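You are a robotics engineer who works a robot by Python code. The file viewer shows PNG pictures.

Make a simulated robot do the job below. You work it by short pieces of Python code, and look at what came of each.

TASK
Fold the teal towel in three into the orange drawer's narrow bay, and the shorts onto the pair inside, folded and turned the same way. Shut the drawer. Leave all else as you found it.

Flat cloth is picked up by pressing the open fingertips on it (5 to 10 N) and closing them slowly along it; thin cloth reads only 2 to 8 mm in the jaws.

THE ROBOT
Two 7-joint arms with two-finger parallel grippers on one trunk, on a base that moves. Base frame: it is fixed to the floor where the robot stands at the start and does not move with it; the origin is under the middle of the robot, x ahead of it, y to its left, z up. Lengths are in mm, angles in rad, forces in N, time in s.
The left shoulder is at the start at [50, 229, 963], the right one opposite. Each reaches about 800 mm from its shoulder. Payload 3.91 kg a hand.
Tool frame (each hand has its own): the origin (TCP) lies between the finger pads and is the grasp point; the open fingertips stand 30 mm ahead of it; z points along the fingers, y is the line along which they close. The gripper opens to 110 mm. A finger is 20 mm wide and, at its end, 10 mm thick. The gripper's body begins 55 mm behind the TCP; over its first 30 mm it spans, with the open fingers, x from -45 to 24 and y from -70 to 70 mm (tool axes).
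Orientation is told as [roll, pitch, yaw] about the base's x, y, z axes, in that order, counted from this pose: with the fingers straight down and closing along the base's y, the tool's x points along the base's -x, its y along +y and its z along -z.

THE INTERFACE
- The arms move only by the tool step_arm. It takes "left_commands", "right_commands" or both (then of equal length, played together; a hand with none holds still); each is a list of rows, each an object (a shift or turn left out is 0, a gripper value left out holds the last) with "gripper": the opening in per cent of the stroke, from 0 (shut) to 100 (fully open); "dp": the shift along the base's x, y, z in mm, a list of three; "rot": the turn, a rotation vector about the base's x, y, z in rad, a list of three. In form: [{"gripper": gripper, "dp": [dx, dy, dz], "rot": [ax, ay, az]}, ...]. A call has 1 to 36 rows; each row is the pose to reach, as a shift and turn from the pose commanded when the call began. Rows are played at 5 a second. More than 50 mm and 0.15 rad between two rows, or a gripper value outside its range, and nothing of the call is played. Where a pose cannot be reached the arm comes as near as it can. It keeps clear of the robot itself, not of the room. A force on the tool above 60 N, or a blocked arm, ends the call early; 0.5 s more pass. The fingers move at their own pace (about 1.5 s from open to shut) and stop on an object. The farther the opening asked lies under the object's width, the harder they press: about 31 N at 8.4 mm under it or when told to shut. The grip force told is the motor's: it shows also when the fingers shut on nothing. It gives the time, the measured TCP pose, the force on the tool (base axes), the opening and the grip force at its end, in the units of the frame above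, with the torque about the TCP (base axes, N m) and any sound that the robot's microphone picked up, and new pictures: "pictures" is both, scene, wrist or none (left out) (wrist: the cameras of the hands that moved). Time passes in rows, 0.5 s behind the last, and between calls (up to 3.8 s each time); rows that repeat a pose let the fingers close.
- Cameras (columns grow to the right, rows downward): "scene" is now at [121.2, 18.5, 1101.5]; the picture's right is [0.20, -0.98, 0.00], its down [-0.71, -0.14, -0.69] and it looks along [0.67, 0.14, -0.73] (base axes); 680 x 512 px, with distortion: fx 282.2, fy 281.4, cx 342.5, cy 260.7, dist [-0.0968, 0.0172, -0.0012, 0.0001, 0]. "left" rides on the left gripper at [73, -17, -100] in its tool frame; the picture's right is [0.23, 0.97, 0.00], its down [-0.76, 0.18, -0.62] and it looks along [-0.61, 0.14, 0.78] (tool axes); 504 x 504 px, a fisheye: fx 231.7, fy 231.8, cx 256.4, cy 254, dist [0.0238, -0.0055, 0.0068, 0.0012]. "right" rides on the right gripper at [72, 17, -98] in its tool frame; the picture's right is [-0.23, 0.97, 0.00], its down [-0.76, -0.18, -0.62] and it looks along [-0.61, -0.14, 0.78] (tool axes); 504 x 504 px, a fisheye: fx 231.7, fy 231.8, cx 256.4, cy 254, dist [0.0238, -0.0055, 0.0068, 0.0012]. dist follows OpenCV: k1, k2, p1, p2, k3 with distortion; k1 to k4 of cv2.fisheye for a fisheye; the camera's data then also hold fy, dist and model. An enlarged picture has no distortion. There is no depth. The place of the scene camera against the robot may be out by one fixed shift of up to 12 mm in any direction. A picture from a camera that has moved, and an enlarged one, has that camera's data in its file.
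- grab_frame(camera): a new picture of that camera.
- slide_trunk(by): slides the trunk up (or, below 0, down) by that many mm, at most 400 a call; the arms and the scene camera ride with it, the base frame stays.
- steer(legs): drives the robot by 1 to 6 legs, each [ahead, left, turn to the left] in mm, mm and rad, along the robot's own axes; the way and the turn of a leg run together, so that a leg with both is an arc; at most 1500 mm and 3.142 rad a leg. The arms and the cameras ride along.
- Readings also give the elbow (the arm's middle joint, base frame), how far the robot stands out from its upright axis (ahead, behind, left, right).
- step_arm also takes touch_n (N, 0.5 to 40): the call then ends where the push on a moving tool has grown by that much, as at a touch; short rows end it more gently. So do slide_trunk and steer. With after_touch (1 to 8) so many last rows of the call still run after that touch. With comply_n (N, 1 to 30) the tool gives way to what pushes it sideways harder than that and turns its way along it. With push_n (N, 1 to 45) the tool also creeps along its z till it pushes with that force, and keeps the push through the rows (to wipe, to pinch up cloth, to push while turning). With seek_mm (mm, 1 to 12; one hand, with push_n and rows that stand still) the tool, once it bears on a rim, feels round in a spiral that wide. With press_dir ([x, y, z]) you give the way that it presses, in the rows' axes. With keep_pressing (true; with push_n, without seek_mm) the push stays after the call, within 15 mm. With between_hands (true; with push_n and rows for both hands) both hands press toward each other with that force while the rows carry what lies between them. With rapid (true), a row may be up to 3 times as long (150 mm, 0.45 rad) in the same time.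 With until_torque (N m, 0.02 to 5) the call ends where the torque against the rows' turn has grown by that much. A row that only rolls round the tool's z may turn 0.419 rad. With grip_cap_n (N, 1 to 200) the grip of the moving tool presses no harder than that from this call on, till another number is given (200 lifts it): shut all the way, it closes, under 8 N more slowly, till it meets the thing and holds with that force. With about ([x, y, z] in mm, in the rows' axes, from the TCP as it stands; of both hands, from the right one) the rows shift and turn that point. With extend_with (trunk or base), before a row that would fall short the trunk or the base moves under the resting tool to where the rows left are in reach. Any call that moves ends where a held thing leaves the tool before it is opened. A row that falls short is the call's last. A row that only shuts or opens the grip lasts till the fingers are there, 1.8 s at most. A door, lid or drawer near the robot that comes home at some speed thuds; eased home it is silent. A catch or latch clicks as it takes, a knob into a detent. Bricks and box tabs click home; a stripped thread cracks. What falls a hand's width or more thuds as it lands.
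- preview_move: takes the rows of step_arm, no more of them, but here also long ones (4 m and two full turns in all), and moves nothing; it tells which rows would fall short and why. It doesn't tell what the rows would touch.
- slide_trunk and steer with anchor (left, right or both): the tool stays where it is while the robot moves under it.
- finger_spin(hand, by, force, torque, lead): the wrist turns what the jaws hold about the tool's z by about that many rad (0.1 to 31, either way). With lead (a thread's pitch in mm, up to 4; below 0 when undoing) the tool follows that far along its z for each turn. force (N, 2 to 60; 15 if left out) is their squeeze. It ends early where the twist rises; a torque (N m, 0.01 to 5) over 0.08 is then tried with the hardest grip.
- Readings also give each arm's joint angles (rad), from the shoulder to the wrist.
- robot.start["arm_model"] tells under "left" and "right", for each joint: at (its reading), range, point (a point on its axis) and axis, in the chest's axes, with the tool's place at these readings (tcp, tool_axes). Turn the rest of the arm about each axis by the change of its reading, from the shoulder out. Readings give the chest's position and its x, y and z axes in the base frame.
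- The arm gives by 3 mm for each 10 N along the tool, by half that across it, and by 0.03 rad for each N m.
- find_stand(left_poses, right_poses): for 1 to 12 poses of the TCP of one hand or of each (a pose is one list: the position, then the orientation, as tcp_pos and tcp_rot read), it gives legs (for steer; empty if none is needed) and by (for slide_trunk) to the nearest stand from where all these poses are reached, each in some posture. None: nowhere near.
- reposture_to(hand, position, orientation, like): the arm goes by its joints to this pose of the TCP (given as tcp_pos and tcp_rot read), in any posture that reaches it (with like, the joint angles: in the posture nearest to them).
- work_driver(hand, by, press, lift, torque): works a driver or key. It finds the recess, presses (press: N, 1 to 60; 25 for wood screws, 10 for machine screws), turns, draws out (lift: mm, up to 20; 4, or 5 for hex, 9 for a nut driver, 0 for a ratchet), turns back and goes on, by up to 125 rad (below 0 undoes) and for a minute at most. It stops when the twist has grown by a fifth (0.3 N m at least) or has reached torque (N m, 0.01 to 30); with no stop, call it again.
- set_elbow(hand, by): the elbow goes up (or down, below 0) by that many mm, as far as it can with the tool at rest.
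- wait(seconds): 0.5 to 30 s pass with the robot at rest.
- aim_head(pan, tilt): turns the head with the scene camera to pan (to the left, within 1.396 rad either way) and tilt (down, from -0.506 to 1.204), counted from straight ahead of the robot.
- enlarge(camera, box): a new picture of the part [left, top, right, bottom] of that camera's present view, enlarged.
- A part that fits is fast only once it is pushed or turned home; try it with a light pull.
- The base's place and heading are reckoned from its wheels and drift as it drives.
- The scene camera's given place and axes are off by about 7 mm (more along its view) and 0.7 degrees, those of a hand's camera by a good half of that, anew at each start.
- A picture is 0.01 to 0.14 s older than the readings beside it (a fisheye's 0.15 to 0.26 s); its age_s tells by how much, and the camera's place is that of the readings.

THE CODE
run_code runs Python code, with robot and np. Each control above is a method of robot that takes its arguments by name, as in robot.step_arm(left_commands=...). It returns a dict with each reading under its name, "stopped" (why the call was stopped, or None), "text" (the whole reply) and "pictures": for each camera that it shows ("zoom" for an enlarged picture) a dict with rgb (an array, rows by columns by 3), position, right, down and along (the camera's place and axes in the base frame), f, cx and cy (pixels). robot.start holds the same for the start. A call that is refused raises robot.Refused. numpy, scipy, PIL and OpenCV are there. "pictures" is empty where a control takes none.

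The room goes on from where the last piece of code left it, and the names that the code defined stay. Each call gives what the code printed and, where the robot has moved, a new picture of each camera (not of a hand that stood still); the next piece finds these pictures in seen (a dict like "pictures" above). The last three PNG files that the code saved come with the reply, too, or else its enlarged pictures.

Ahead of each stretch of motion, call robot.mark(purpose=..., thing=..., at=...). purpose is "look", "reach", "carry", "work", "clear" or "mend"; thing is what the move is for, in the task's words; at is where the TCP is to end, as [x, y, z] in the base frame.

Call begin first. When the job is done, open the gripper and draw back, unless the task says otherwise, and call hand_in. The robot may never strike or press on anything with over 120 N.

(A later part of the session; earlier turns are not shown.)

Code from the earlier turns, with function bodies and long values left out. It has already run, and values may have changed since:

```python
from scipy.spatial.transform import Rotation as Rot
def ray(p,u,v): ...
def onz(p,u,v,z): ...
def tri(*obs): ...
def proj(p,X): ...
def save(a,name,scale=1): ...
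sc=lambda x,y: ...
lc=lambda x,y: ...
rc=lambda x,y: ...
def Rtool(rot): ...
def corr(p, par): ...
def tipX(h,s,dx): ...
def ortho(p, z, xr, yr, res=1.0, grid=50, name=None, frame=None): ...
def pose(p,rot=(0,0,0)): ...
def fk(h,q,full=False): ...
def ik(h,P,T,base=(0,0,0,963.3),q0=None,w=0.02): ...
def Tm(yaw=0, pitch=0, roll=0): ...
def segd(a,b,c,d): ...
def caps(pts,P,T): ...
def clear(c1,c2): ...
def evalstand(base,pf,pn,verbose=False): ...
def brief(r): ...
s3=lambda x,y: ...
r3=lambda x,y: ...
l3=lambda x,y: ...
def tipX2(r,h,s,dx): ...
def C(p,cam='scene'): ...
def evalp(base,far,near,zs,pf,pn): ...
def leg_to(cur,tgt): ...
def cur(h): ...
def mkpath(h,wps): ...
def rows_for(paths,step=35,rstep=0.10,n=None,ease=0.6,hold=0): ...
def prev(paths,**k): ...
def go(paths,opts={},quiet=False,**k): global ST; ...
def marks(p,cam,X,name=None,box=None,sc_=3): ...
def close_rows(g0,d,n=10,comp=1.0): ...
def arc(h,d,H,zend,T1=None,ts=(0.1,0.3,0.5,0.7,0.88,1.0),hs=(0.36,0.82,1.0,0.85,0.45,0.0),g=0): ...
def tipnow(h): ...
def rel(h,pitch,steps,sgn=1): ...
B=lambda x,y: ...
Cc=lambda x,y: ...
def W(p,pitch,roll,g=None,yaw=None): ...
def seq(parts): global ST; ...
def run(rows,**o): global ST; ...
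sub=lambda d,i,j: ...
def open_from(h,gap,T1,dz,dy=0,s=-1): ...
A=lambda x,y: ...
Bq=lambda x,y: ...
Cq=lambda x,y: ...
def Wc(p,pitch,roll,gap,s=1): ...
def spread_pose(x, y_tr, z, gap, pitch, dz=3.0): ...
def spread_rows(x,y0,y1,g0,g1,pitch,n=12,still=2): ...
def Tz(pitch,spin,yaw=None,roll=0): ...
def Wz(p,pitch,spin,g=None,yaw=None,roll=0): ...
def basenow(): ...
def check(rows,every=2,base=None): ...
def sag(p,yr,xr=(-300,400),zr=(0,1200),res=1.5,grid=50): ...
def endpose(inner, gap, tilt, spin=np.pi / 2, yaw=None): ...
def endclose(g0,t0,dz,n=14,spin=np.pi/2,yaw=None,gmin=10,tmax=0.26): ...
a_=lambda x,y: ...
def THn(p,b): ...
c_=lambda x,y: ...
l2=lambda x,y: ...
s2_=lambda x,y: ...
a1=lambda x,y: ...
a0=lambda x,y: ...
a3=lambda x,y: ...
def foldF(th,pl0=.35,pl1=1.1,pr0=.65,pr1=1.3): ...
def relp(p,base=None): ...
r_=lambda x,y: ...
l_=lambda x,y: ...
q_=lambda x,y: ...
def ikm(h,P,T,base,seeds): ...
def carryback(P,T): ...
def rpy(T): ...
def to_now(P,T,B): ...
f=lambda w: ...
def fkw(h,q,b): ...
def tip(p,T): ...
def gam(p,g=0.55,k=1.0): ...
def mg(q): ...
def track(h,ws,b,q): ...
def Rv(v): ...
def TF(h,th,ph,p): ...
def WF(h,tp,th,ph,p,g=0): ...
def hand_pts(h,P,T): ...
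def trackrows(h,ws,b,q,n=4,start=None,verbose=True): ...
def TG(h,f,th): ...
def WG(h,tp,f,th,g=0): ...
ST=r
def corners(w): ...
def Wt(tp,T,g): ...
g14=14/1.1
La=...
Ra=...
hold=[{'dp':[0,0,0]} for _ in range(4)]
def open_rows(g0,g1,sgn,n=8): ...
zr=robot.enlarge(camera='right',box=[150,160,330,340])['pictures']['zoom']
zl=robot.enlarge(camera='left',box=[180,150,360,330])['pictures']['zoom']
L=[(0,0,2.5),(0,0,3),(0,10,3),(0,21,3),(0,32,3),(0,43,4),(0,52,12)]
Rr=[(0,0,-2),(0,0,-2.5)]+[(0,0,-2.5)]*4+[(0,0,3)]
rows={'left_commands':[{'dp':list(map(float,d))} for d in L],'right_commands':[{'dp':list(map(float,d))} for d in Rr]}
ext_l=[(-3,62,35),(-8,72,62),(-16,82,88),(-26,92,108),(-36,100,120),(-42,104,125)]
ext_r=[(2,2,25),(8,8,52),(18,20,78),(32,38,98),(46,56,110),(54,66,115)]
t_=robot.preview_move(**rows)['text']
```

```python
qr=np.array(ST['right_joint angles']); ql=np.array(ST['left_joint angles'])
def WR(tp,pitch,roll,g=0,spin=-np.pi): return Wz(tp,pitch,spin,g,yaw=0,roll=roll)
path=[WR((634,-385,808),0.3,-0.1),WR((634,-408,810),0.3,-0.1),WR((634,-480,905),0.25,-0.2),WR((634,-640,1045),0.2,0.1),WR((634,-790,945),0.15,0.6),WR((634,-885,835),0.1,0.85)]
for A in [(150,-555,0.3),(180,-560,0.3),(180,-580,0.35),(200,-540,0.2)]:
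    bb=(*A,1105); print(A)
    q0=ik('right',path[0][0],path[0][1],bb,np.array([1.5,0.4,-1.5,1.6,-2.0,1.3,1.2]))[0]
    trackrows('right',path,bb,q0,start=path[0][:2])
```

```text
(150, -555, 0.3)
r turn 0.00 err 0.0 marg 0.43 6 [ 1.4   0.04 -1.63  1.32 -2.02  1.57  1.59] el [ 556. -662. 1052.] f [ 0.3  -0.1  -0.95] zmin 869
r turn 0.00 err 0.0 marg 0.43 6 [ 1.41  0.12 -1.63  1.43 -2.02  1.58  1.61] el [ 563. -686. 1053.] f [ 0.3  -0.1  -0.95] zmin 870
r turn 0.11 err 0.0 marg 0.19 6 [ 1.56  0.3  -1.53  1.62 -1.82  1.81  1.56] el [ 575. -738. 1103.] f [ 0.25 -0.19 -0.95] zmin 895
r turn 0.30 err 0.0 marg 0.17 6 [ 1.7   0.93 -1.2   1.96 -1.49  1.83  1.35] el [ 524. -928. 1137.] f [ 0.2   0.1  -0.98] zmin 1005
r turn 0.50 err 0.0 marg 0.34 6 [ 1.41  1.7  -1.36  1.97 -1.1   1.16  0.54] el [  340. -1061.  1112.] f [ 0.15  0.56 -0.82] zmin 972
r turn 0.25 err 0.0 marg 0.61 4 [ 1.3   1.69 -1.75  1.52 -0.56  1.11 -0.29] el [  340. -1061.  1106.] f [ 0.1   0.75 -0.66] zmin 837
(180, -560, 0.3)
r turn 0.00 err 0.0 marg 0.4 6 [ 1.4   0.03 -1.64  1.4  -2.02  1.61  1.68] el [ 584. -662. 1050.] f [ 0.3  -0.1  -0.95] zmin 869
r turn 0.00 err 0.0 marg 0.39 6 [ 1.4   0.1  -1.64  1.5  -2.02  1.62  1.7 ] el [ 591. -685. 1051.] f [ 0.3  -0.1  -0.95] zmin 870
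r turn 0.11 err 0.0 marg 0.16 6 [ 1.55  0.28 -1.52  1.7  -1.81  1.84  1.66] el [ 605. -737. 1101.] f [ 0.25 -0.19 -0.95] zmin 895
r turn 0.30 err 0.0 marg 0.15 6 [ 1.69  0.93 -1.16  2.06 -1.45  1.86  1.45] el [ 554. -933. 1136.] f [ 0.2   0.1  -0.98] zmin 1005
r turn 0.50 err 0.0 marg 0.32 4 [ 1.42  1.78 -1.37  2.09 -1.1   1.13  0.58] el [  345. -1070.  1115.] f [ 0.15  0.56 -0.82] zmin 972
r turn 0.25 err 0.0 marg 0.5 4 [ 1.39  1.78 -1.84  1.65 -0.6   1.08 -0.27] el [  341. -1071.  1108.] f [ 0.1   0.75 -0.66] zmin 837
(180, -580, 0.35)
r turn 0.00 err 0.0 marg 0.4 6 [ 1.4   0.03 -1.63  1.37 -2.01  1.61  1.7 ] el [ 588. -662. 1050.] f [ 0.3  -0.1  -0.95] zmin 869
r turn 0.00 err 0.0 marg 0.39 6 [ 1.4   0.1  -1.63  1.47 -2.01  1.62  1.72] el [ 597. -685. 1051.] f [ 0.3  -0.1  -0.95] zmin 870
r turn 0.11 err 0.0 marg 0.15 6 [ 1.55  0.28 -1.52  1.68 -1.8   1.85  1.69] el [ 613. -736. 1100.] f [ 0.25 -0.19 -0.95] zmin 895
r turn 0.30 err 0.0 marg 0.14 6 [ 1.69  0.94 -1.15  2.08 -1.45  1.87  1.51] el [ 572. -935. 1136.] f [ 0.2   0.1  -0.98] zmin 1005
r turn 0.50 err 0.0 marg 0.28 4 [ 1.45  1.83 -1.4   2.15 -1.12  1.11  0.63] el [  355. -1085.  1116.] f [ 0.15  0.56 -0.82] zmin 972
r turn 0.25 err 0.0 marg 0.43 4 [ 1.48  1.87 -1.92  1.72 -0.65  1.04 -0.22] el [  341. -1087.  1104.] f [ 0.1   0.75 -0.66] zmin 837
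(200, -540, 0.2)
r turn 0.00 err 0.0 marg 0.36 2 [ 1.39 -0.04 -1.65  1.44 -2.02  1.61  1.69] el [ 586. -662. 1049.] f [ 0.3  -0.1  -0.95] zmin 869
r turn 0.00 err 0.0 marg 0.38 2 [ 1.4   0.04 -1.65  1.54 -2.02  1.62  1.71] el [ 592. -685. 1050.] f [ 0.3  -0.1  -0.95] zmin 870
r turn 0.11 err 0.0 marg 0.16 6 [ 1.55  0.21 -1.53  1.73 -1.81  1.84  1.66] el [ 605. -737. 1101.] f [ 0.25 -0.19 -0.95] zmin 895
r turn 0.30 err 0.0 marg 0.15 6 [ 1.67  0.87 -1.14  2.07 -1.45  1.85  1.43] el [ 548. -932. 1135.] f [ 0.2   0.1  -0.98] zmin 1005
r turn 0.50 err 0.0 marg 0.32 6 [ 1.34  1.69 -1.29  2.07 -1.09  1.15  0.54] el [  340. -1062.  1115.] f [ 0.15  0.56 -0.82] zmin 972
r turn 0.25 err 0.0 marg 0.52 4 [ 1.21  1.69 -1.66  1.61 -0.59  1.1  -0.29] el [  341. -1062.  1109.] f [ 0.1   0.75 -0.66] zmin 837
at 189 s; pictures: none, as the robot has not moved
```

```python
path=[WR((634,-385,808),0.3,-0.07),WR((634,-408,810),0.3,-0.07),WR((634,-480,905),0.27,-0.15),WR((634,-640,1045),0.2,0.1),WR((634,-790,945),0.1,0.6),WR((634,-885,835),0.05,0.85)]
for A in [(90,-540,0.15),(100,-555,0.2),(80,-560,0.2),(110,-530,0.1)]:
    bb=(*A,1105); print(A)
    q0=ik('right',path[0][0],path[0][1],bb,np.array([1.5,0.4,-1.5,1.6,-2.0,1.3,1.2]))[0]
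    trackrows('right',path,bb,q0,start=path[0][:2])
```

```text
(90, -540, 0.15)
r turn 0.00 err 0.0 marg 0.25 2 [ 1.4  -0.15 -1.61  0.95 -2.01  1.44  1.29] el [ 459. -648. 1052.] f [ 0.3  -0.07 -0.95] zmin 870
r turn 0.00 err 0.0 marg 0.27 2 [ 1.4  -0.06 -1.61  1.07 -2.01  1.46  1.32] el [ 468. -674. 1053.] f [ 0.3  -0.07 -0.95] zmin 870
r turn 0.09 err 0.0 marg 0.33 6 [ 1.57  0.13 -1.53  1.31 -1.89  1.68  1.28] el [ 483. -734. 1104.] f [ 0.27 -0.14 -0.95] zmin 896
r turn 0.26 err 0.0 marg 0.23 6 [ 1.7   0.68 -1.25  1.59 -1.59  1.78  1.07] el [ 448. -899. 1143.] f [ 0.2   0.1  -0.98] zmin 1005
r turn 0.51 err 0.0 marg 0.34 6 [ 1.28  1.22 -1.12  1.54 -1.18  1.38  0.47] el [  336. -1022.  1078.] f [ 0.1   0.56 -0.82] zmin 973
r turn 0.25 err 0.0 marg 0.58 6 [ 0.98  1.19 -1.11  1.04 -0.84  1.43 -0.17] el [  330. -1019.  1039.] f [ 0.05  0.75 -0.66] zmin 838
(100, -555, 0.2)
r turn 0.00 err 0.0 marg 0.28 2 [ 1.4  -0.12 -1.61  1.   -2.01  1.46  1.35] el [ 478. -655. 1052.] f [ 0.3  -0.07 -0.95] zmin 870
r turn 0.00 err 0.0 marg 0.31 2 [ 1.4  -0.03 -1.61  1.12 -2.02  1.48  1.38] el [ 488. -681. 1053.] f [ 0.3  -0.07 -0.95] zmin 870
r turn 0.09 err 0.0 marg 0.3 6 [ 1.56  0.17 -1.53  1.37 -1.88  1.7   1.35] el [ 504. -740. 1104.] f [ 0.27 -0.14 -0.95] zmin 896
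r turn 0.26 err 0.0 marg 0.21 6 [ 1.7   0.73 -1.25  1.67 -1.58  1.79  1.15] el [ 469. -910. 1142.] f [ 0.2   0.1  -0.98] zmin 1005
r turn 0.51 err 0.0 marg 0.34 6 [ 1.28  1.33 -1.16  1.66 -1.16  1.32  0.51] el [  343. -1042.  1086.] f [ 0.1   0.56 -0.82] zmin 973
r turn 0.25 err 0.0 marg 0.69 6 [ 0.97  1.33 -1.21  1.19 -0.74  1.32 -0.17] el [  333. -1044.  1058.] f [ 0.05  0.75 -0.66] zmin 838
(80, -560, 0.2)
r turn 0.00 err 0.0 marg 0.23 2 [ 1.4  -0.17 -1.6   0.86 -2.01  1.43  1.26] el [ 452. -645. 1053.] f [ 0.3  -0.07 -0.95] zmin 870
r turn 0.00 err 0.0 marg 0.26 2 [ 1.4  -0.07 -1.6   0.99 -2.01  1.45  1.3 ] el [ 463. -673. 1053.] f [ 0.3  -0.07 -0.95] zmin 870
r turn 0.09 err 0.0 marg 0.33 6 [ 1.56  0.13 -1.53  1.26 -1.89  1.68  1.28] el [ 483. -734. 1104.] f [ 0.27 -0.14 -0.95] zmin 896
r turn 0.26 err 0.0 marg 0.22 6 [ 1.7   0.69 -1.25  1.58 -1.6   1.79  1.1 ] el [ 455. -903. 1143.] f [ 0.2   0.1  -0.98] zmin 1005
r turn 0.51 err 0.0 marg 0.34 6 [ 1.27  1.25 -1.13  1.57 -1.19  1.35  0.51] el [  341. -1036.  1080.] f [ 0.1   0.56 -0.82] zmin 973
r turn 0.25 err 0.0 marg 0.64 6 [ 0.96  1.25 -1.14  1.1  -0.8   1.36 -0.15] el [  330. -1037.  1046.] f [ 0.05  0.75 -0.66] zmin 838
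(110, -530, 0.1)
r turn 0.00 err 0.0 marg 0.24 2 [ 1.4  -0.17 -1.62  1.03 -2.02  1.46  1.33] el [ 472. -653. 1052.] f [ 0.3  -0.07 -0.95] zmin 870
r turn 0.00 err 0.0 marg 0.26 2 [ 1.4  -0.08 -1.62  1.14 -2.02  1.47  1.35] el [ 480. -678. 1053.] f [ 0.3  -0.07 -0.95] zmin 870
r turn 0.09 err 0.0 marg 0.32 6 [ 1.57  0.11 -1.53  1.37 -1.88  1.69  1.32] el [ 493. -737. 1104.] f [ 0.27 -0.14 -0.95] zmin 896
r turn 0.26 err 0.0 marg 0.22 6 [ 1.69  0.66 -1.24  1.64 -1.58  1.78  1.09] el [ 453. -902. 1143.] f [ 0.2   0.1  -0.98] zmin 1005
r turn 0.51 err 0.0 marg 0.34 6 [ 1.27  1.2  -1.11  1.57 -1.19  1.39  0.47] el [  336. -1021.  1075.] f [ 0.1   0.56 -0.82] zmin 973
r turn 0.25 err 0.0 marg 0.57 6 [ 0.98  1.17 -1.1   1.07 -0.87  1.44 -0.16] el [  329. -1018.  1036.] f [ 0.05  0.75 -0.66] zmin 838
at 189 s; pictures: none, as the robot has not moved
```

```python
cb=ST['robot x, y, heading']
lg=leg_to(cb,(105,-532,0.12)); print(lg)
robot.mark(purpose='reach',thing='shorts',at=[510,-632,954])
r=robot.steer(legs=[[float(v) for v in lg]]); ST=r; brief(r)
zs=robot.enlarge(camera='scene',box=[250,170,610,440])['pictures']['zoom']
o=ortho(C(zs),806,(380,830),(-950,-300),0.5,grid=50,name='o.png')
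```

```text
[22.79078237394225, 155.7387183941715, 0.046]
stopped: None
  t 190.7
  left_tcp_pos [511.7, -184.5, 962.5]
  left_tcp_rot [0.035, -0.1, 0.044]
  left_contact_force [-0.1, 0.3, -0.4]
  left_finger_gap 60.1
  left_grip_force 0.1
  left_joint angles [1.337, 1.066, -1.129, 1.915, -1.693, 1.78, -2.419]
  left_elbow [259.0, -20.0, 1075.1]
  right_tcp_pos [509.4, -633.4, 954.4]
  right_tcp_rot [-0.029, -0.096, 0.051]
  right_contact_force [0.4, -0.2, 0.1]
  right_finger_gap 57.7
  right_grip_force 0.0
  right_joint angles [1.459, 0.738, -1.311, 2.11, -1.649, 1.787, -1.728]
  right_elbow [445.0, -919.0, 1082.9]
  robot x, y, heading [103.6, -535.4, 0.119]
  chest position [105.4, -534.0, 1105.1]
at 191 s; pictures: scene, right, left, o.png
```

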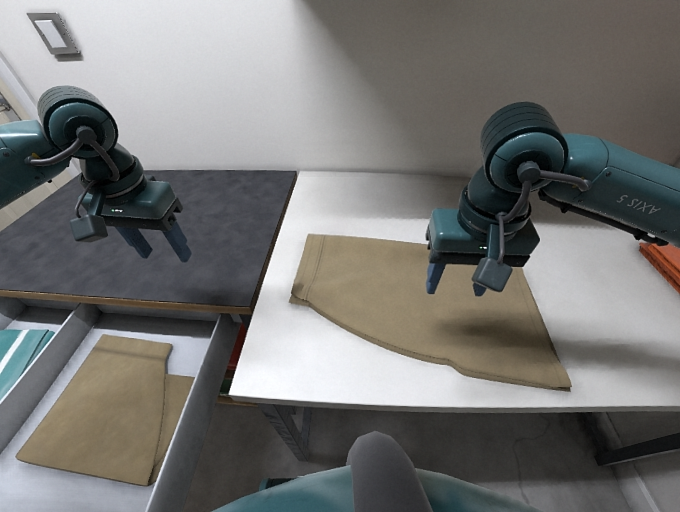

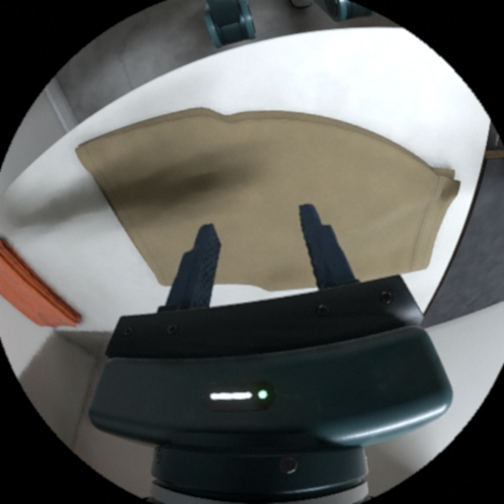

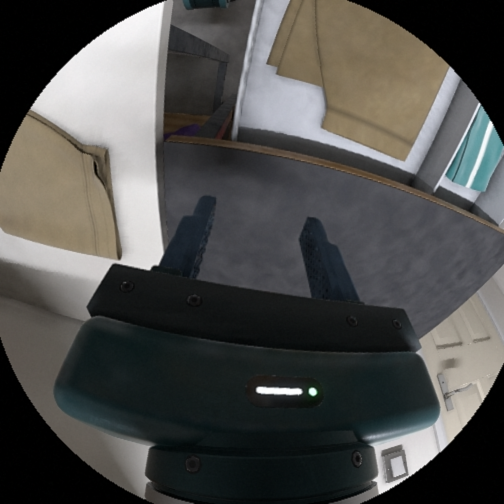

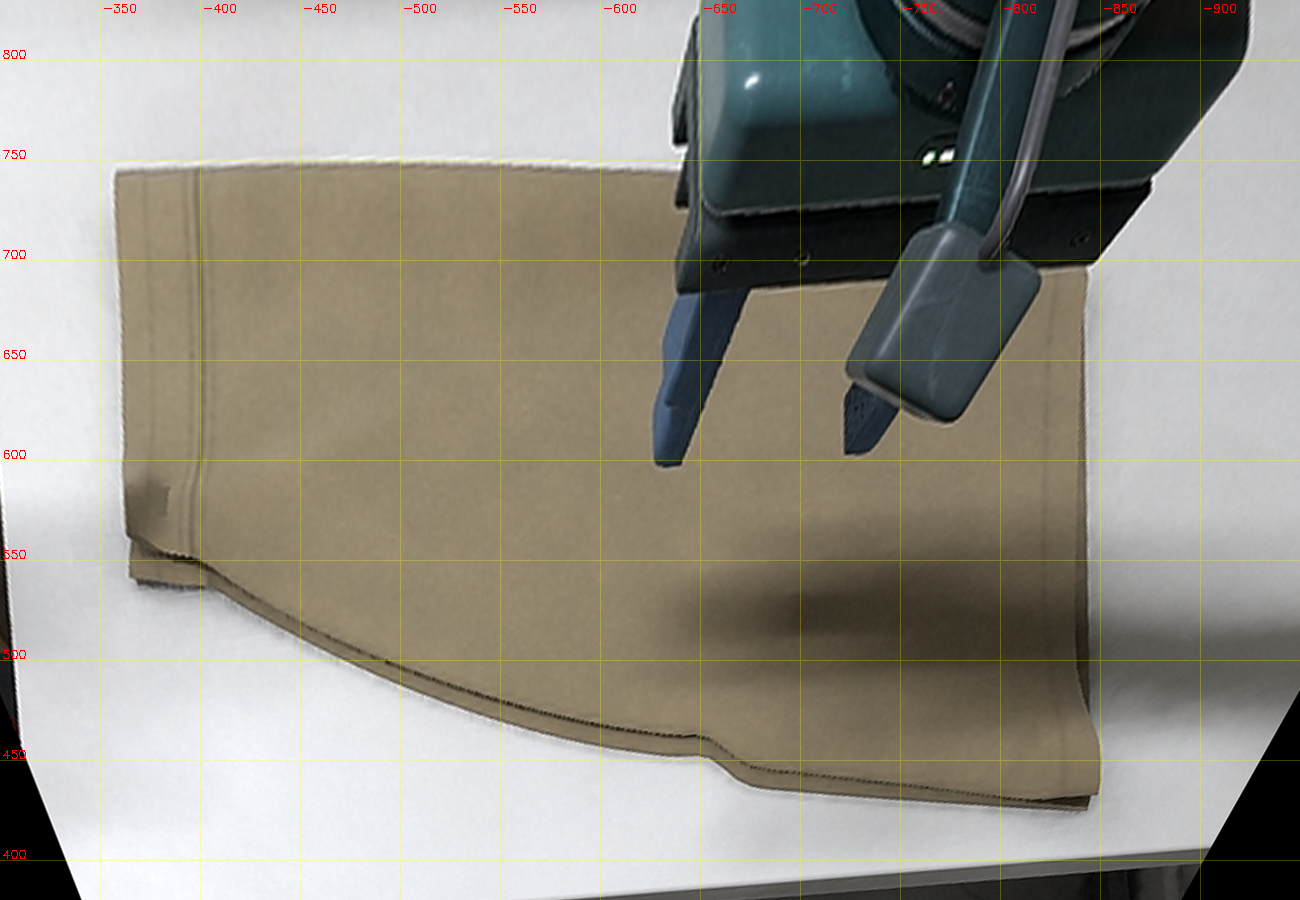

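```python
zq=robot.enlarge(camera='scene',box=[0,310,250,500])['pictures']['zoom']
save(gam(zq,0.8)['rgb'],'zq.png',2)
o=ortho(C(zq),654,(150,600),(-280,220),0.5,grid=50,name='o.png')
zq2=robot.enlarge(camera='left',box=[250,0,470,180])['pictures']['zoom']
save(gam(zq2,0.8)['rgb'],'zq2.png',2)
```

```text
at 191 s; pictures: zq.png, o.png, zq2.png
```

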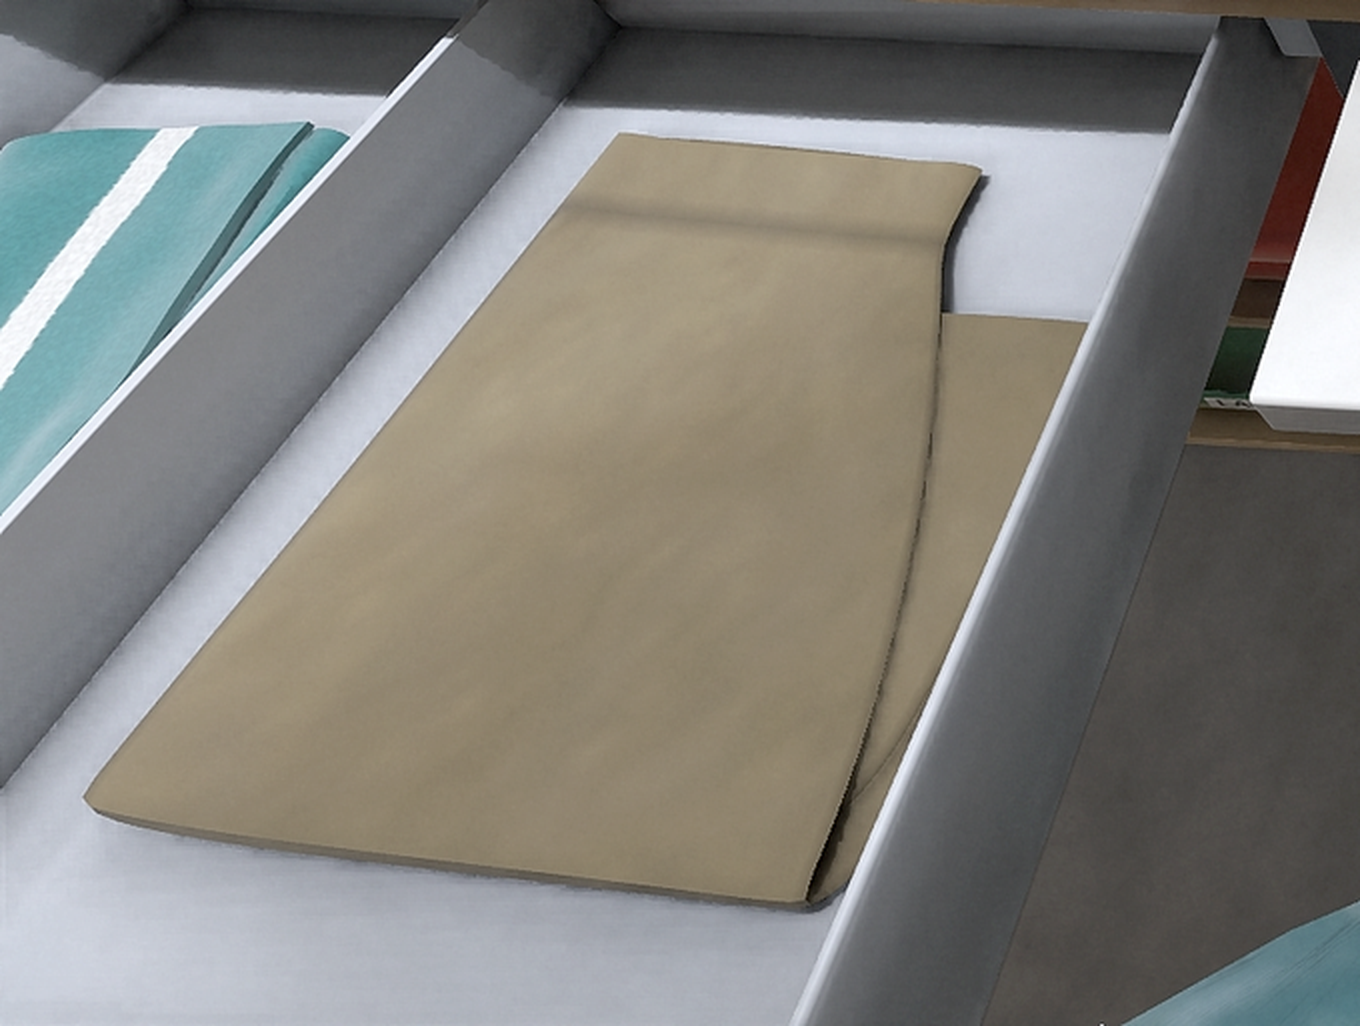

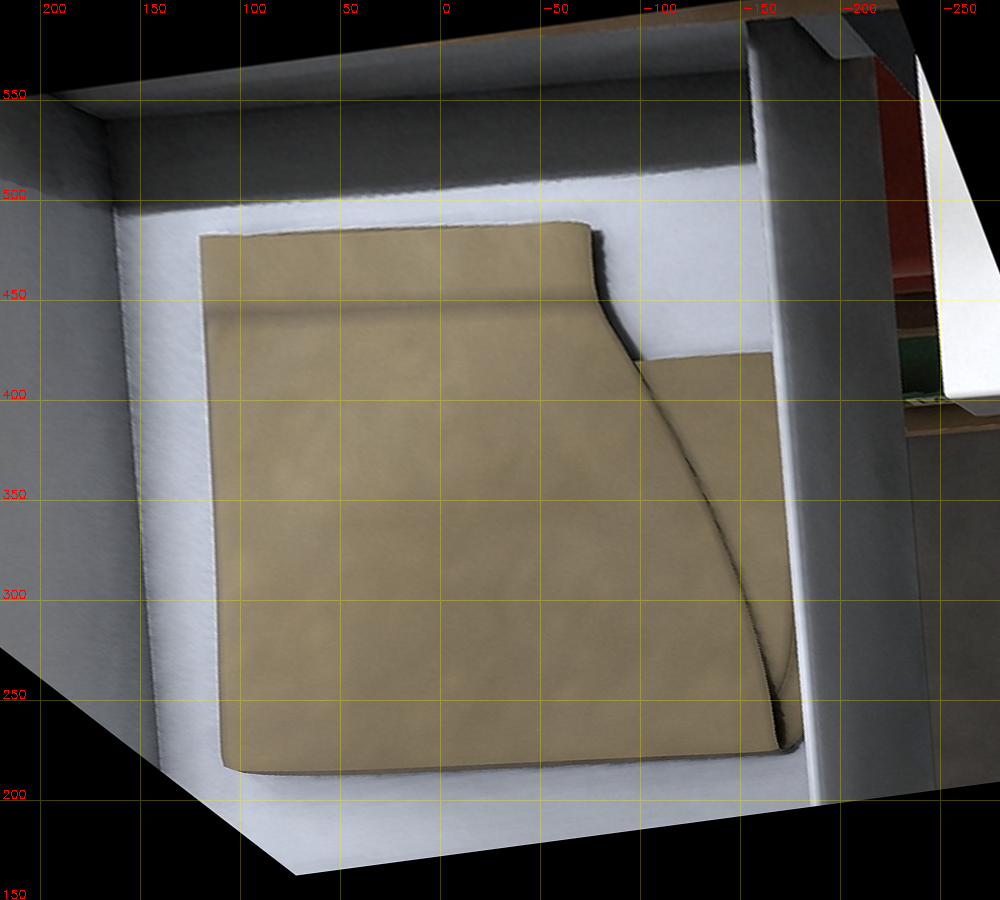

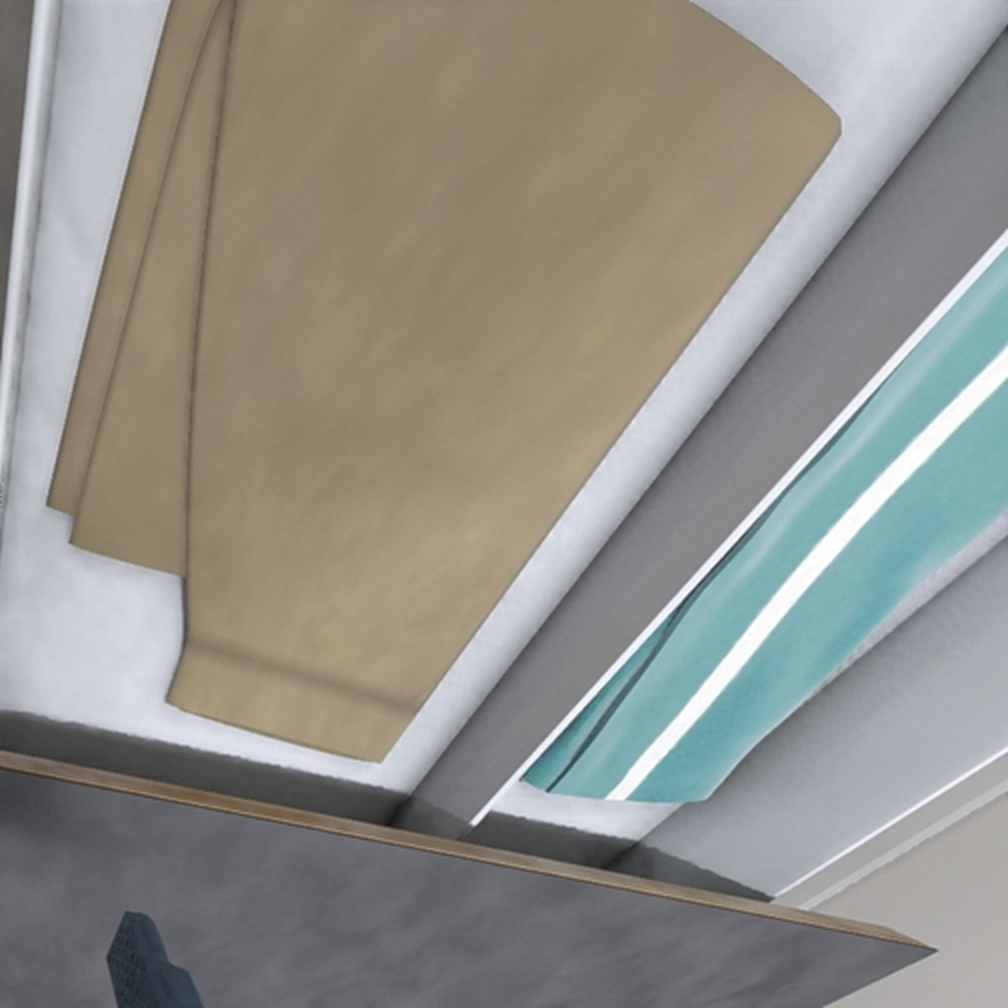

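```python
g=49
Ra=[WR((560,-560,922),0.15,-0.04,g,spin=-0.95),WR((605,-475,908),0.22,-0.06,g,spin=-1.95),WR((628,-408,875),0.28,-0.08,g,spin=-2.8),WR((632,-387,845),0.3,-0.1,g,spin=-np.pi)]
rows=rows_for({'right':Ra},n=26,ease=0.2)
rv=np.array([x.get('rot',[0,0,0]) for x in rows['right_commands']]); 
print(max((Rot.from_rotvec(rv[i+1])*Rot.from_rotvec(rv[i]).inv()).magnitude() for i in range(len(rv)-1)))
t_=robot.preview_move(**rows)['text']; print(t_); check(rows,4)
```

```text
0.13453186356635852
right hand would fall short: row 26 (row 26: joint 7 at its end (1 is at the shoulder); short by 5.0 mm and 2.094 rad; another posture of the arm reaches the last pose; with extend_with the robot looks for a place from which the rows are in reach)
0  l [ 512. -184.  962.] e=0.0 el=[ 258.  -20. 1075.] r [ 514. -626.  954.] e=0.0 el=[ 449. -913. 1083.] clear 330
4  l [ 512. -184.  962.] e=0.0 el=[ 258.  -20. 1075.] r [ 535. -594.  953.] e=0.0 el=[ 466. -879. 1080.] clear 292
8  l [ 512. -184.  962.] e=0.0 el=[ 258.  -20. 1075.] r [ 558. -554.  951.] e=0.0 el=[ 481. -837. 1076.] clear 223
12  l [ 512. -184.  962.] e=0.0 el=[ 258.  -20. 1075.] r [ 583. -508.  945.] e=0.0 el=[ 489. -788. 1068.] clear 172
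16  l [ 512. -184.  962.] e=0.0 el=[ 258.  -20. 1075.] r [ 602. -463.  934.] e=0.0 el=[ 489. -738. 1059.] clear 154
20  l [ 512. -184.  962.] e=0.0 el=[ 258.  -20. 1075.] r [ 616. -421.  915.] e=0.0 el=[ 481. -692. 1047.] clear 129
24  l [ 512. -184.  962.] e=0.0 el=[ 258.  -20. 1075.] r [ 622. -390.  884.] e=0.0 el=[ 466. -654. 1031.] clear 96
25  l [ 512. -184.  962.] e=0.0 el=[ 258.  -20. 1075.] r [ 623. -384.  874.] e=0.0 el=[ 462. -646. 1026.] clear 89
at 191 s; pictures: scene
```

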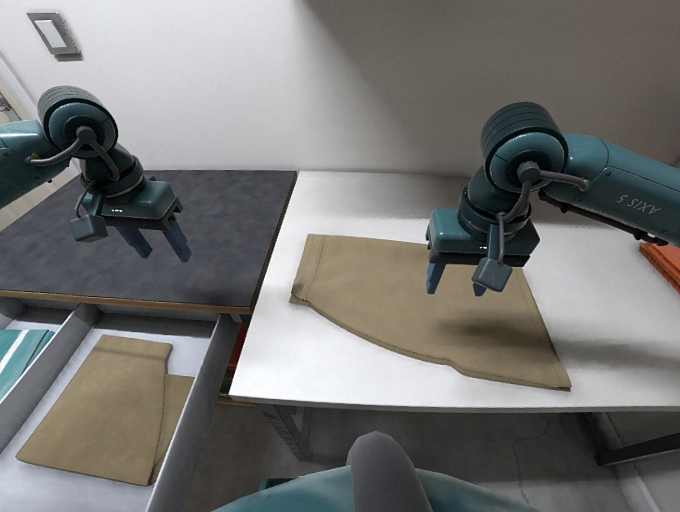

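```python
Ra=[WR((560,-560,922),0.15,-0.04,g,spin=-0.9),WR((605,-475,908),0.22,-0.06,g,spin=-1.85),WR((627,-412,880),0.28,-0.08,g,spin=-2.65),WR((632,-389,852),0.3,-0.1,g,spin=-3.0)]
rows=rows_for({'right':Ra},n=24,ease=0.2)
t_=robot.preview_move(**rows)['text']; print(t_)
if 'every row' in t_:
    robot.mark(purpose='reach',thing='shorts',at=[624,-384,837])
    r=run(rows,pictures='both')
    zr=robot.enlarge(camera='right',box=[150,120,370,340])['pictures']['zoom']
    o=ortho(gam(C(zr,'right'),0.7),804,(570,730),(-460,-310),0.2,grid=10,name='or.png')
    zl=robot.enlarge(camera='left',box=[0,110,170,280])['pictures']['zoom']
    save(gam(zl,0.7)['rgb'],'zl.png',2)
```

```text
every row is in reach
24 rows
stopped: None
  t 195.9
  left_tcp_pos [511.9, -184.0, 962.4]
  left_tcp_rot [0.035, -0.1, 0.044]
  left_contact_force [0.0, 0.4, -0.3]
  left_finger_gap 60.1
  left_grip_force 0.0
  left_joint angles [1.333, 1.066, -1.131, 1.915, -1.696, 1.777, -2.419]
  left_elbow [257.9, -20.1, 1076.0]
  right_tcp_pos [623.0, -385.5, 880.1]
  right_tcp_rot [0.145, 0.278, -2.965]
  right_contact_force [0.4, -0.3, 0.2]
  right_finger_gap 54.6
  right_grip_force 0.1
  right_joint angles [1.363, -0.157, -1.41, 1.051, -2.159, 1.644, 1.126]
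  right_elbow [469.9, -651.7, 1047.0]
  robot x, y, heading [103.6, -535.1, 0.119]
  chest position [105.8, -533.6, 1106.7]
  > right joints allow a turn about the tool's z of: [2.094, -4.189]
at 196 s; pictures: scene, right, or.png, zl.png
```

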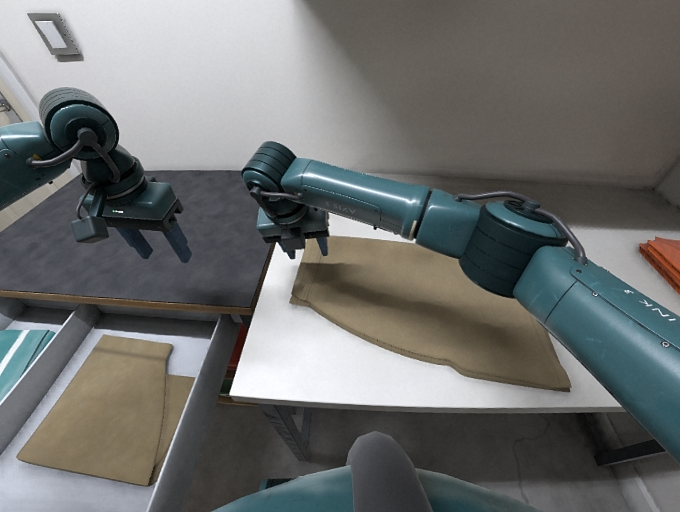

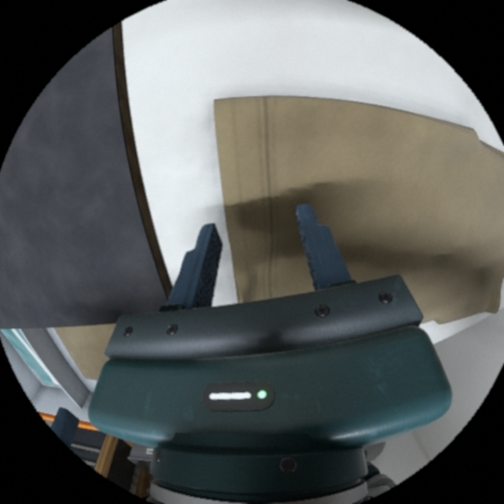

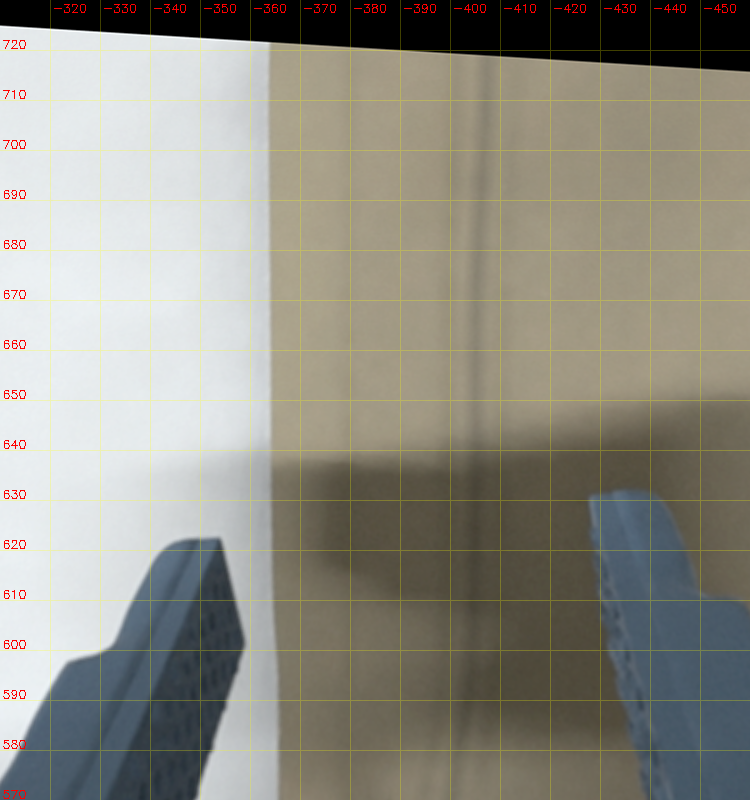

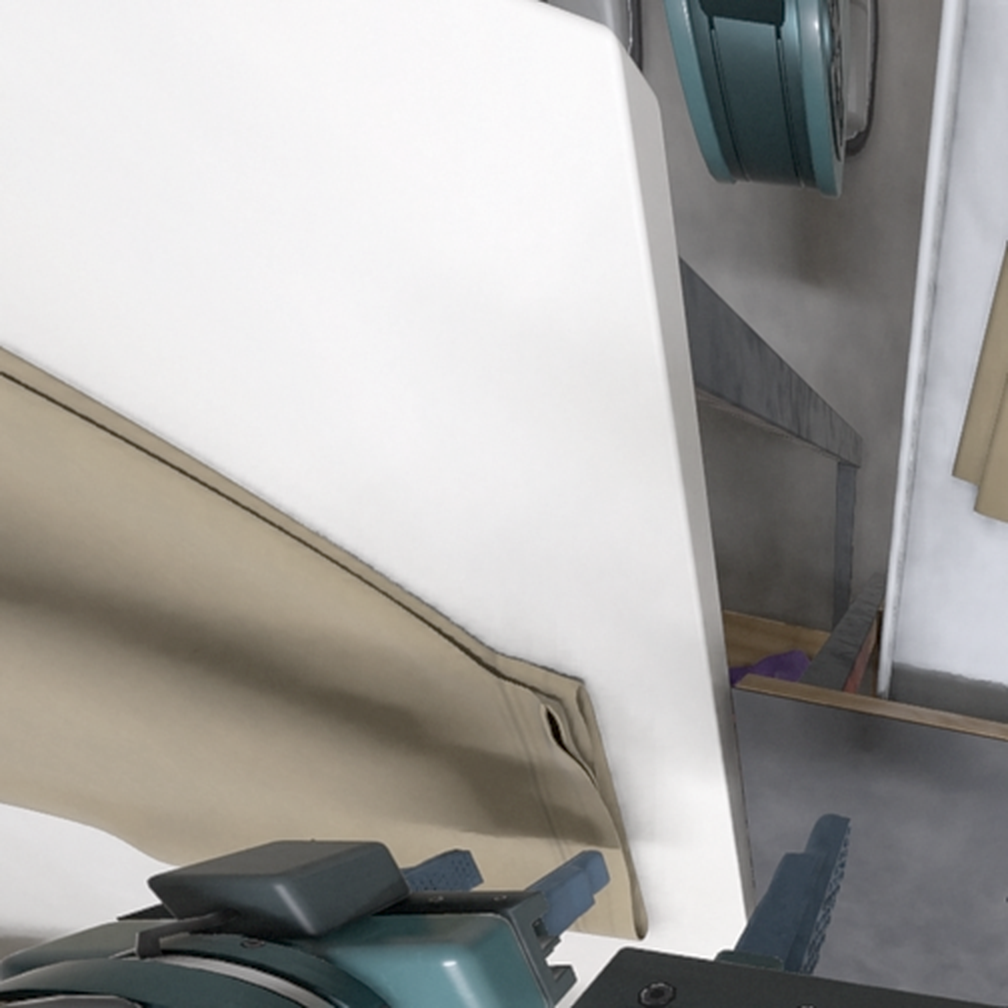

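```python
R1=WR((634,-387.5,813),0.3,-0.12,49)
r=go({'right':[R1]},{},n=5)
robot.mark(purpose='work',thing='shorts',at=[624,-405,838])
hold=[{'dp':[0,0,0]} for _ in range(5)]
r=run({'right_commands':hold},push_n=7,press_dir=[0,0,-1],pictures='wrist'); print(tipnow('right'))
zs=robot.enlarge(camera='scene',box=[265,235,345,295])['pictures']['zoom']
zl=robot.enlarge(camera='left',box=[50,205,140,295])['pictures']['zoom']
save(gam(zs,0.7)['rgb'],'zs.png',1.5); save(gam(zl,0.7)['rgb'],'zl.png',1.5)
```

```text
5 rows
stopped: None
  t 197.2
  left_tcp_pos [511.9, -183.8, 962.5]
  left_tcp_rot [0.035, -0.1, 0.044]
  left_contact_force [0.0, 0.6, -0.3]
  left_finger_gap 60.1
  left_grip_force 0.1
  left_joint angles [1.333, 1.066, -1.131, 1.915, -1.696, 1.777, -2.419]
  left_elbow [257.9, -20.1, 1076.0]
  right_tcp_pos [625.3, -384.5, 841.7]
  right_tcp_rot [0.124, 0.297, -3.103]
  right_contact_force [0.3, 0.0, 0.4]
  right_finger_gap 54.6
  right_grip_force 0.1
  right_joint angles [1.3, -0.185, -1.442, 0.983, -2.211, 1.59, 1.248]
  right_elbow [462.0, -644.0, 1029.1]
  robot x, y, heading [103.6, -535.1, 0.119]
  chest position [105.8, -533.5, 1106.7]
  > right joints allow a turn about the tool's z of: [1.92, -4.363]
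5 rows
stopped: None
  t 198.4
  left_tcp_pos [511.4, -184.2, 962.8]
  left_tcp_rot [0.035, -0.1, 0.044]
  left_contact_force [0.0, 0.5, -0.3]
  left_finger_gap 60.1
  left_grip_force 0.0
  left_joint angles [1.333, 1.066, -1.131, 1.915, -1.696, 1.775, -2.419]
  left_elbow [257.9, -20.1, 1076.0]
  right_tcp_pos [625.5, -384.2, 836.1]
  right_tcp_rot [0.119, 0.3, -3.103]
  right_contact_force [-0.6, -2.8, 7.9]
  right_finger_gap 54.1
  right_grip_force 0.1
  right_joint angles [1.292, -0.185, -1.449, 0.977, -2.217, 1.573, 1.25]
  right_elbow [461.0, -643.8, 1026.0]
  robot x, y, heading [103.5, -535.1, 0.119]
  chest position [105.0, -533.7, 1106.9]
  > left_mean force: [-0.03, 0.57, -0.25]
  > right_mean force: [-0.08, -1.04, 3.58]
  > right joints allow a turn about the tool's z of: [1.92, -4.363]
[ 634.434 -387.419  807.643]
at 198 s; pictures: scene, right, zs.png, zl.png
```

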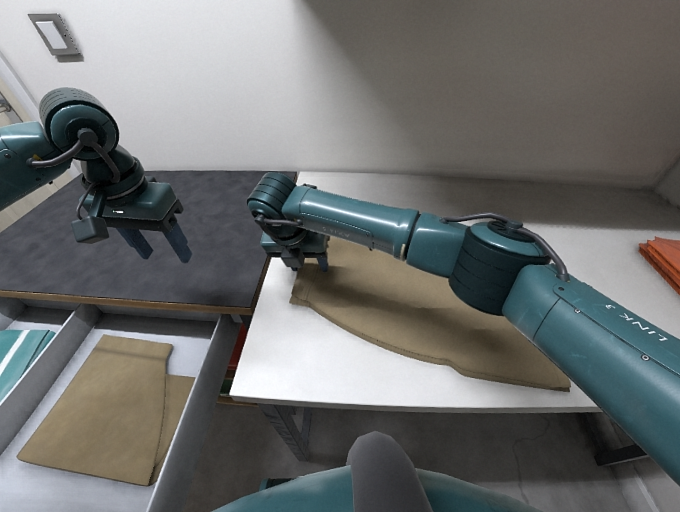

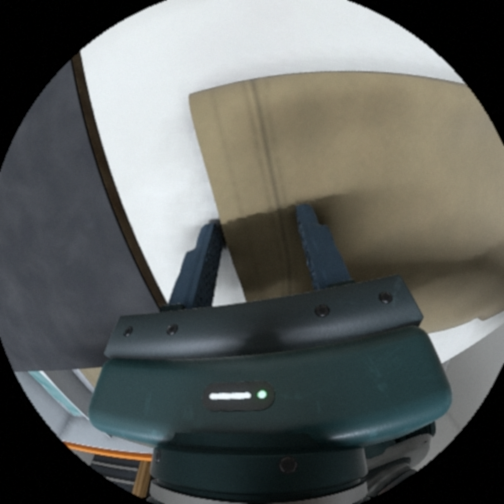

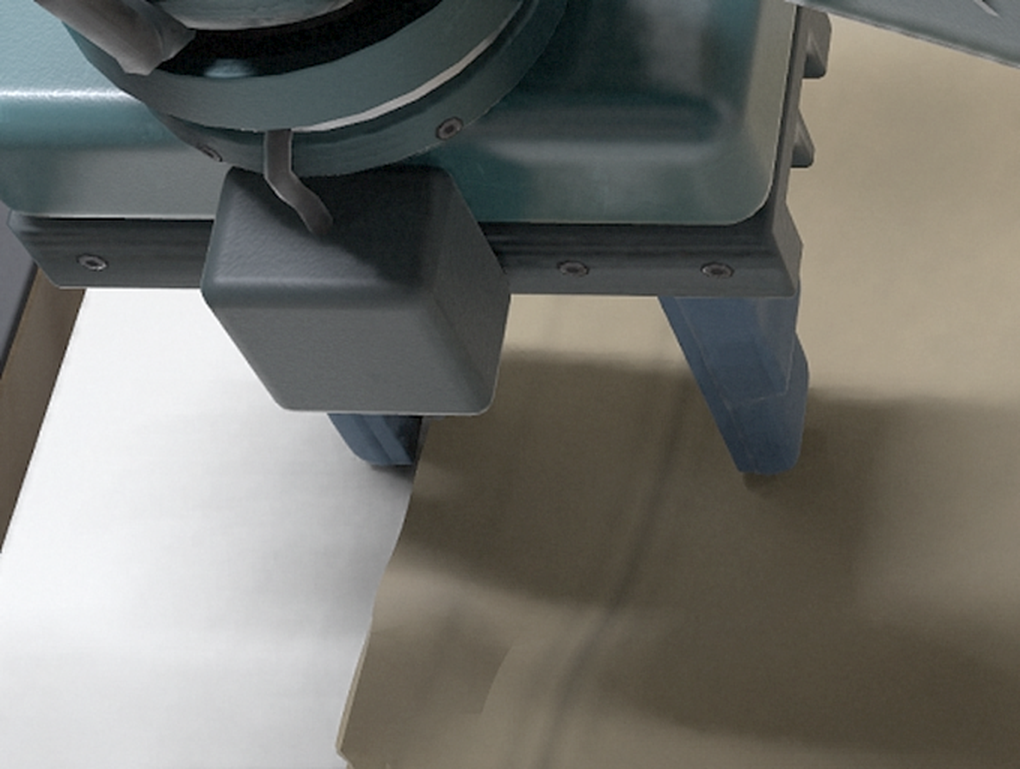

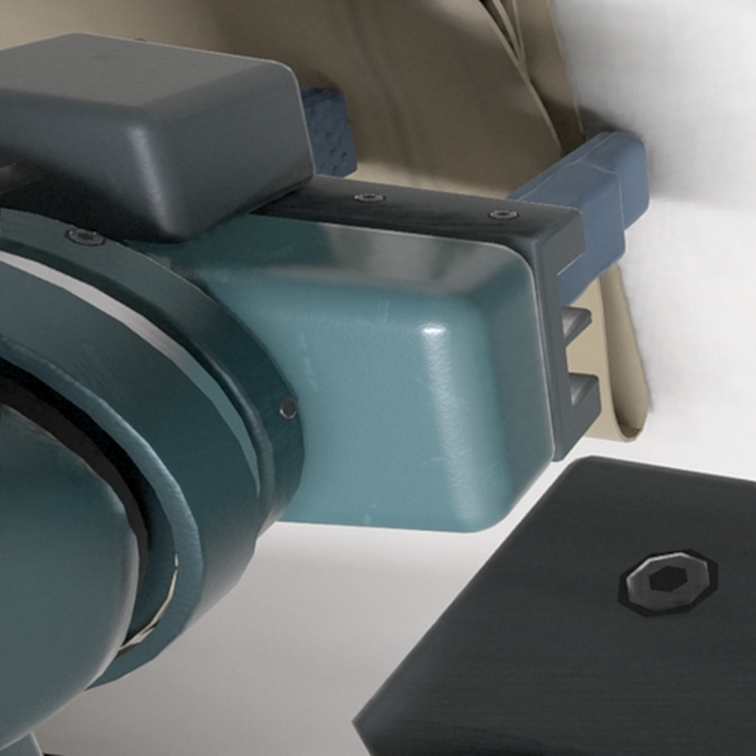

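```python
print(ST['right_ft_torque'],ST['right_contact_force'])
zr=robot.enlarge(camera='right',box=[190,170,330,310])['pictures']['zoom']
save(gam(zr,0.6)['rgb'],'zr.png',1.5)
```

```text
[0.18, 0.08, 0.03] [-0.6, -2.8, 7.9]
at 198 s; pictures: zr.png
```

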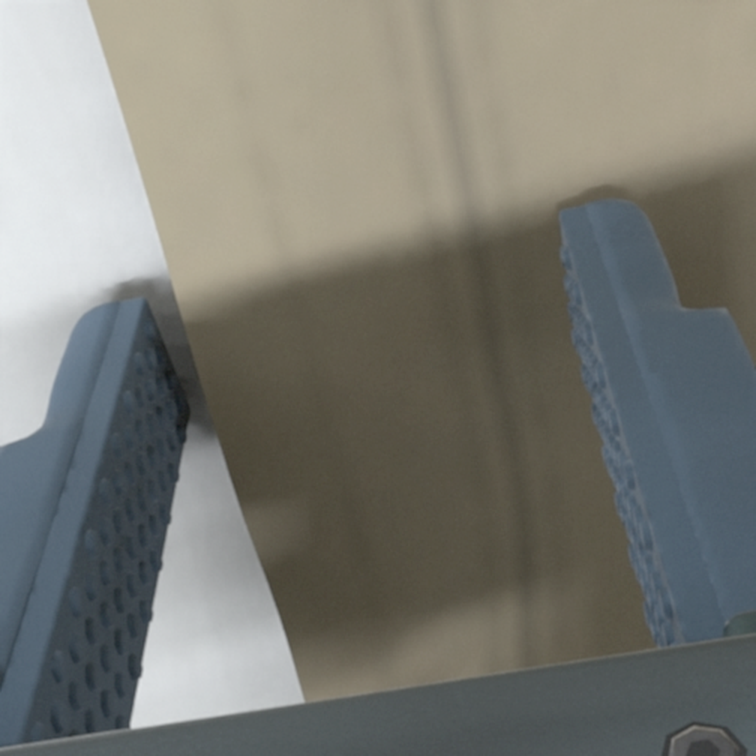

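```python
def pinch_rows(h,g0,roll0,dz,pitch,spin,n=12,gmin=10,rmax=0.22,yaw=0):
    # outer finger on +y side; inner finger tip stays put in y, outer finger keeps its height
    def pose(gap,roll):
        T=Tz(pitch,spin,yaw,roll); yo=T[:,1]*np.sign(T[1,1])
        c=yo*gap/2                       # tip centre from inner fingertip
        c=c-np.array([0,0,(yo*(gap+6))[2]])  # keep outer finger height
        return c-30*T[:,2],T
    P0,T0=pose(g0,roll0); out=[]
    for i in range(1,n+1):
        gap=g0*(1-i/n); ge=max(gap,gmin)
        roll=-min(rmax,dz/(ge+6))
        P,T=pose(ge,roll)
        out.append({'gripper':round(gap/1.1,1),'dp':[float(v) for v in P-P0],'rot':[float(v) for v in Rot.from_matrix(T@T0.T).as_rotvec()]})
    out.append(dict(out[-1]))
    return out
pr_=pinch_rows('right',54,-0.12,5.2,0.3,-np.pi)
for x in pr_: print(x['gripper'],np.round(x['dp'],1),np.round(x['rot'],3))
r=run({'right_commands':pr_},push_n=7,press_dir=[0,0,-1],pictures='both'); print(tipnow('right'),r['right_ft_torque'])
zs=robot.enlarge(camera='scene',box=[265,225,365,300])['pictures']['zoom']
zl=robot.enlarge(camera='left',box=[30,160,160,290])['pictures']['zoom']
zr=robot.enlarge(camera='right',box=[150,100,370,320])['pictures']['zoom']
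save(gam(zs,0.7)['rgb'],'zs.png',1.5); save(gam(zl,0.7)['rgb'],'zl.png',1.5); save(gam(zr,0.7)['rgb'],'zr.png',1.5)
```

```text
45.0 [ 0.  -2.9 -1. ] [ 0.026 -0.    -0.   ]
40.9 [ 0.  -4.9 -1. ] [ 0.018  0.    -0.   ]
36.8 [ 0.  -6.9 -1. ] [ 0.008 -0.     0.   ]
32.7 [ 0.  -8.8 -1. ] [-0.004 -0.    -0.   ]
28.6 [  0.  -10.7  -1. ] [-0.019  0.    -0.   ]
24.5 [  0.  -12.4  -1. ] [-0.038  0.    -0.   ]
20.5 [  0.  -14.   -1.1] [-0.062  0.    -0.   ]
16.4 [  0.  -15.3  -1.2] [-0.097  0.     0.   ]
12.3 [  0.  -17.4  -1.7] [-0.1  0.   0. ]
8.2 [  0.  -19.1  -2. ] [-0.1  0.   0. ]
4.1 [  0.  -19.1  -2. ] [-0.1  0.   0. ]
0.0 [  0.  -19.1  -2. ] [-0.1  0.   0. ]
0.0 [  0.  -19.1  -2. ] [-0.1  0.   0. ]
13 rows
stopped: None
  t 201.5
  left_tcp_pos [511.4, -183.9, 962.8]
  left_tcp_rot [0.035, -0.1, 0.044]
  left_contact_force [-0.1, 0.5, -0.1]
  left_finger_gap 60.1
  left_grip_force 0.1
  left_joint angles [1.333, 1.066, -1.131, 1.915, -1.696, 1.777, -2.419]
  left_elbow [257.9, -20.1, 1076.0]
  right_tcp_pos [624.5, -402.0, 837.5]
  right_tcp_rot [0.232, 0.298, -3.074]
  right_contact_force [0.5, 0.7, 8.2]
  right_finger_gap 10.7
  right_grip_force 29.1
  right_joint angles [1.309, -0.188, -1.487, 0.974, -2.217, 1.651, 1.236]
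  right_elbow [462.0, -643.2, 1030.0]
  robot x, y, heading [103.6, -535.1, 0.119]
  chest position [105.0, -533.4, 1106.8]
  > left_mean force: [-0.05, 0.65, -0.24]
  > right_mean force: [-0.16, 0.89, 8.89]
  > right joints allow a turn about the tool's z of: [1.92, -4.189]
[ 633.519 -408.303  809.591] [-0.07, 0.06, 0.03]
at 202 s; pictures: scene, right, zs.png, zl.png, zr.png
```

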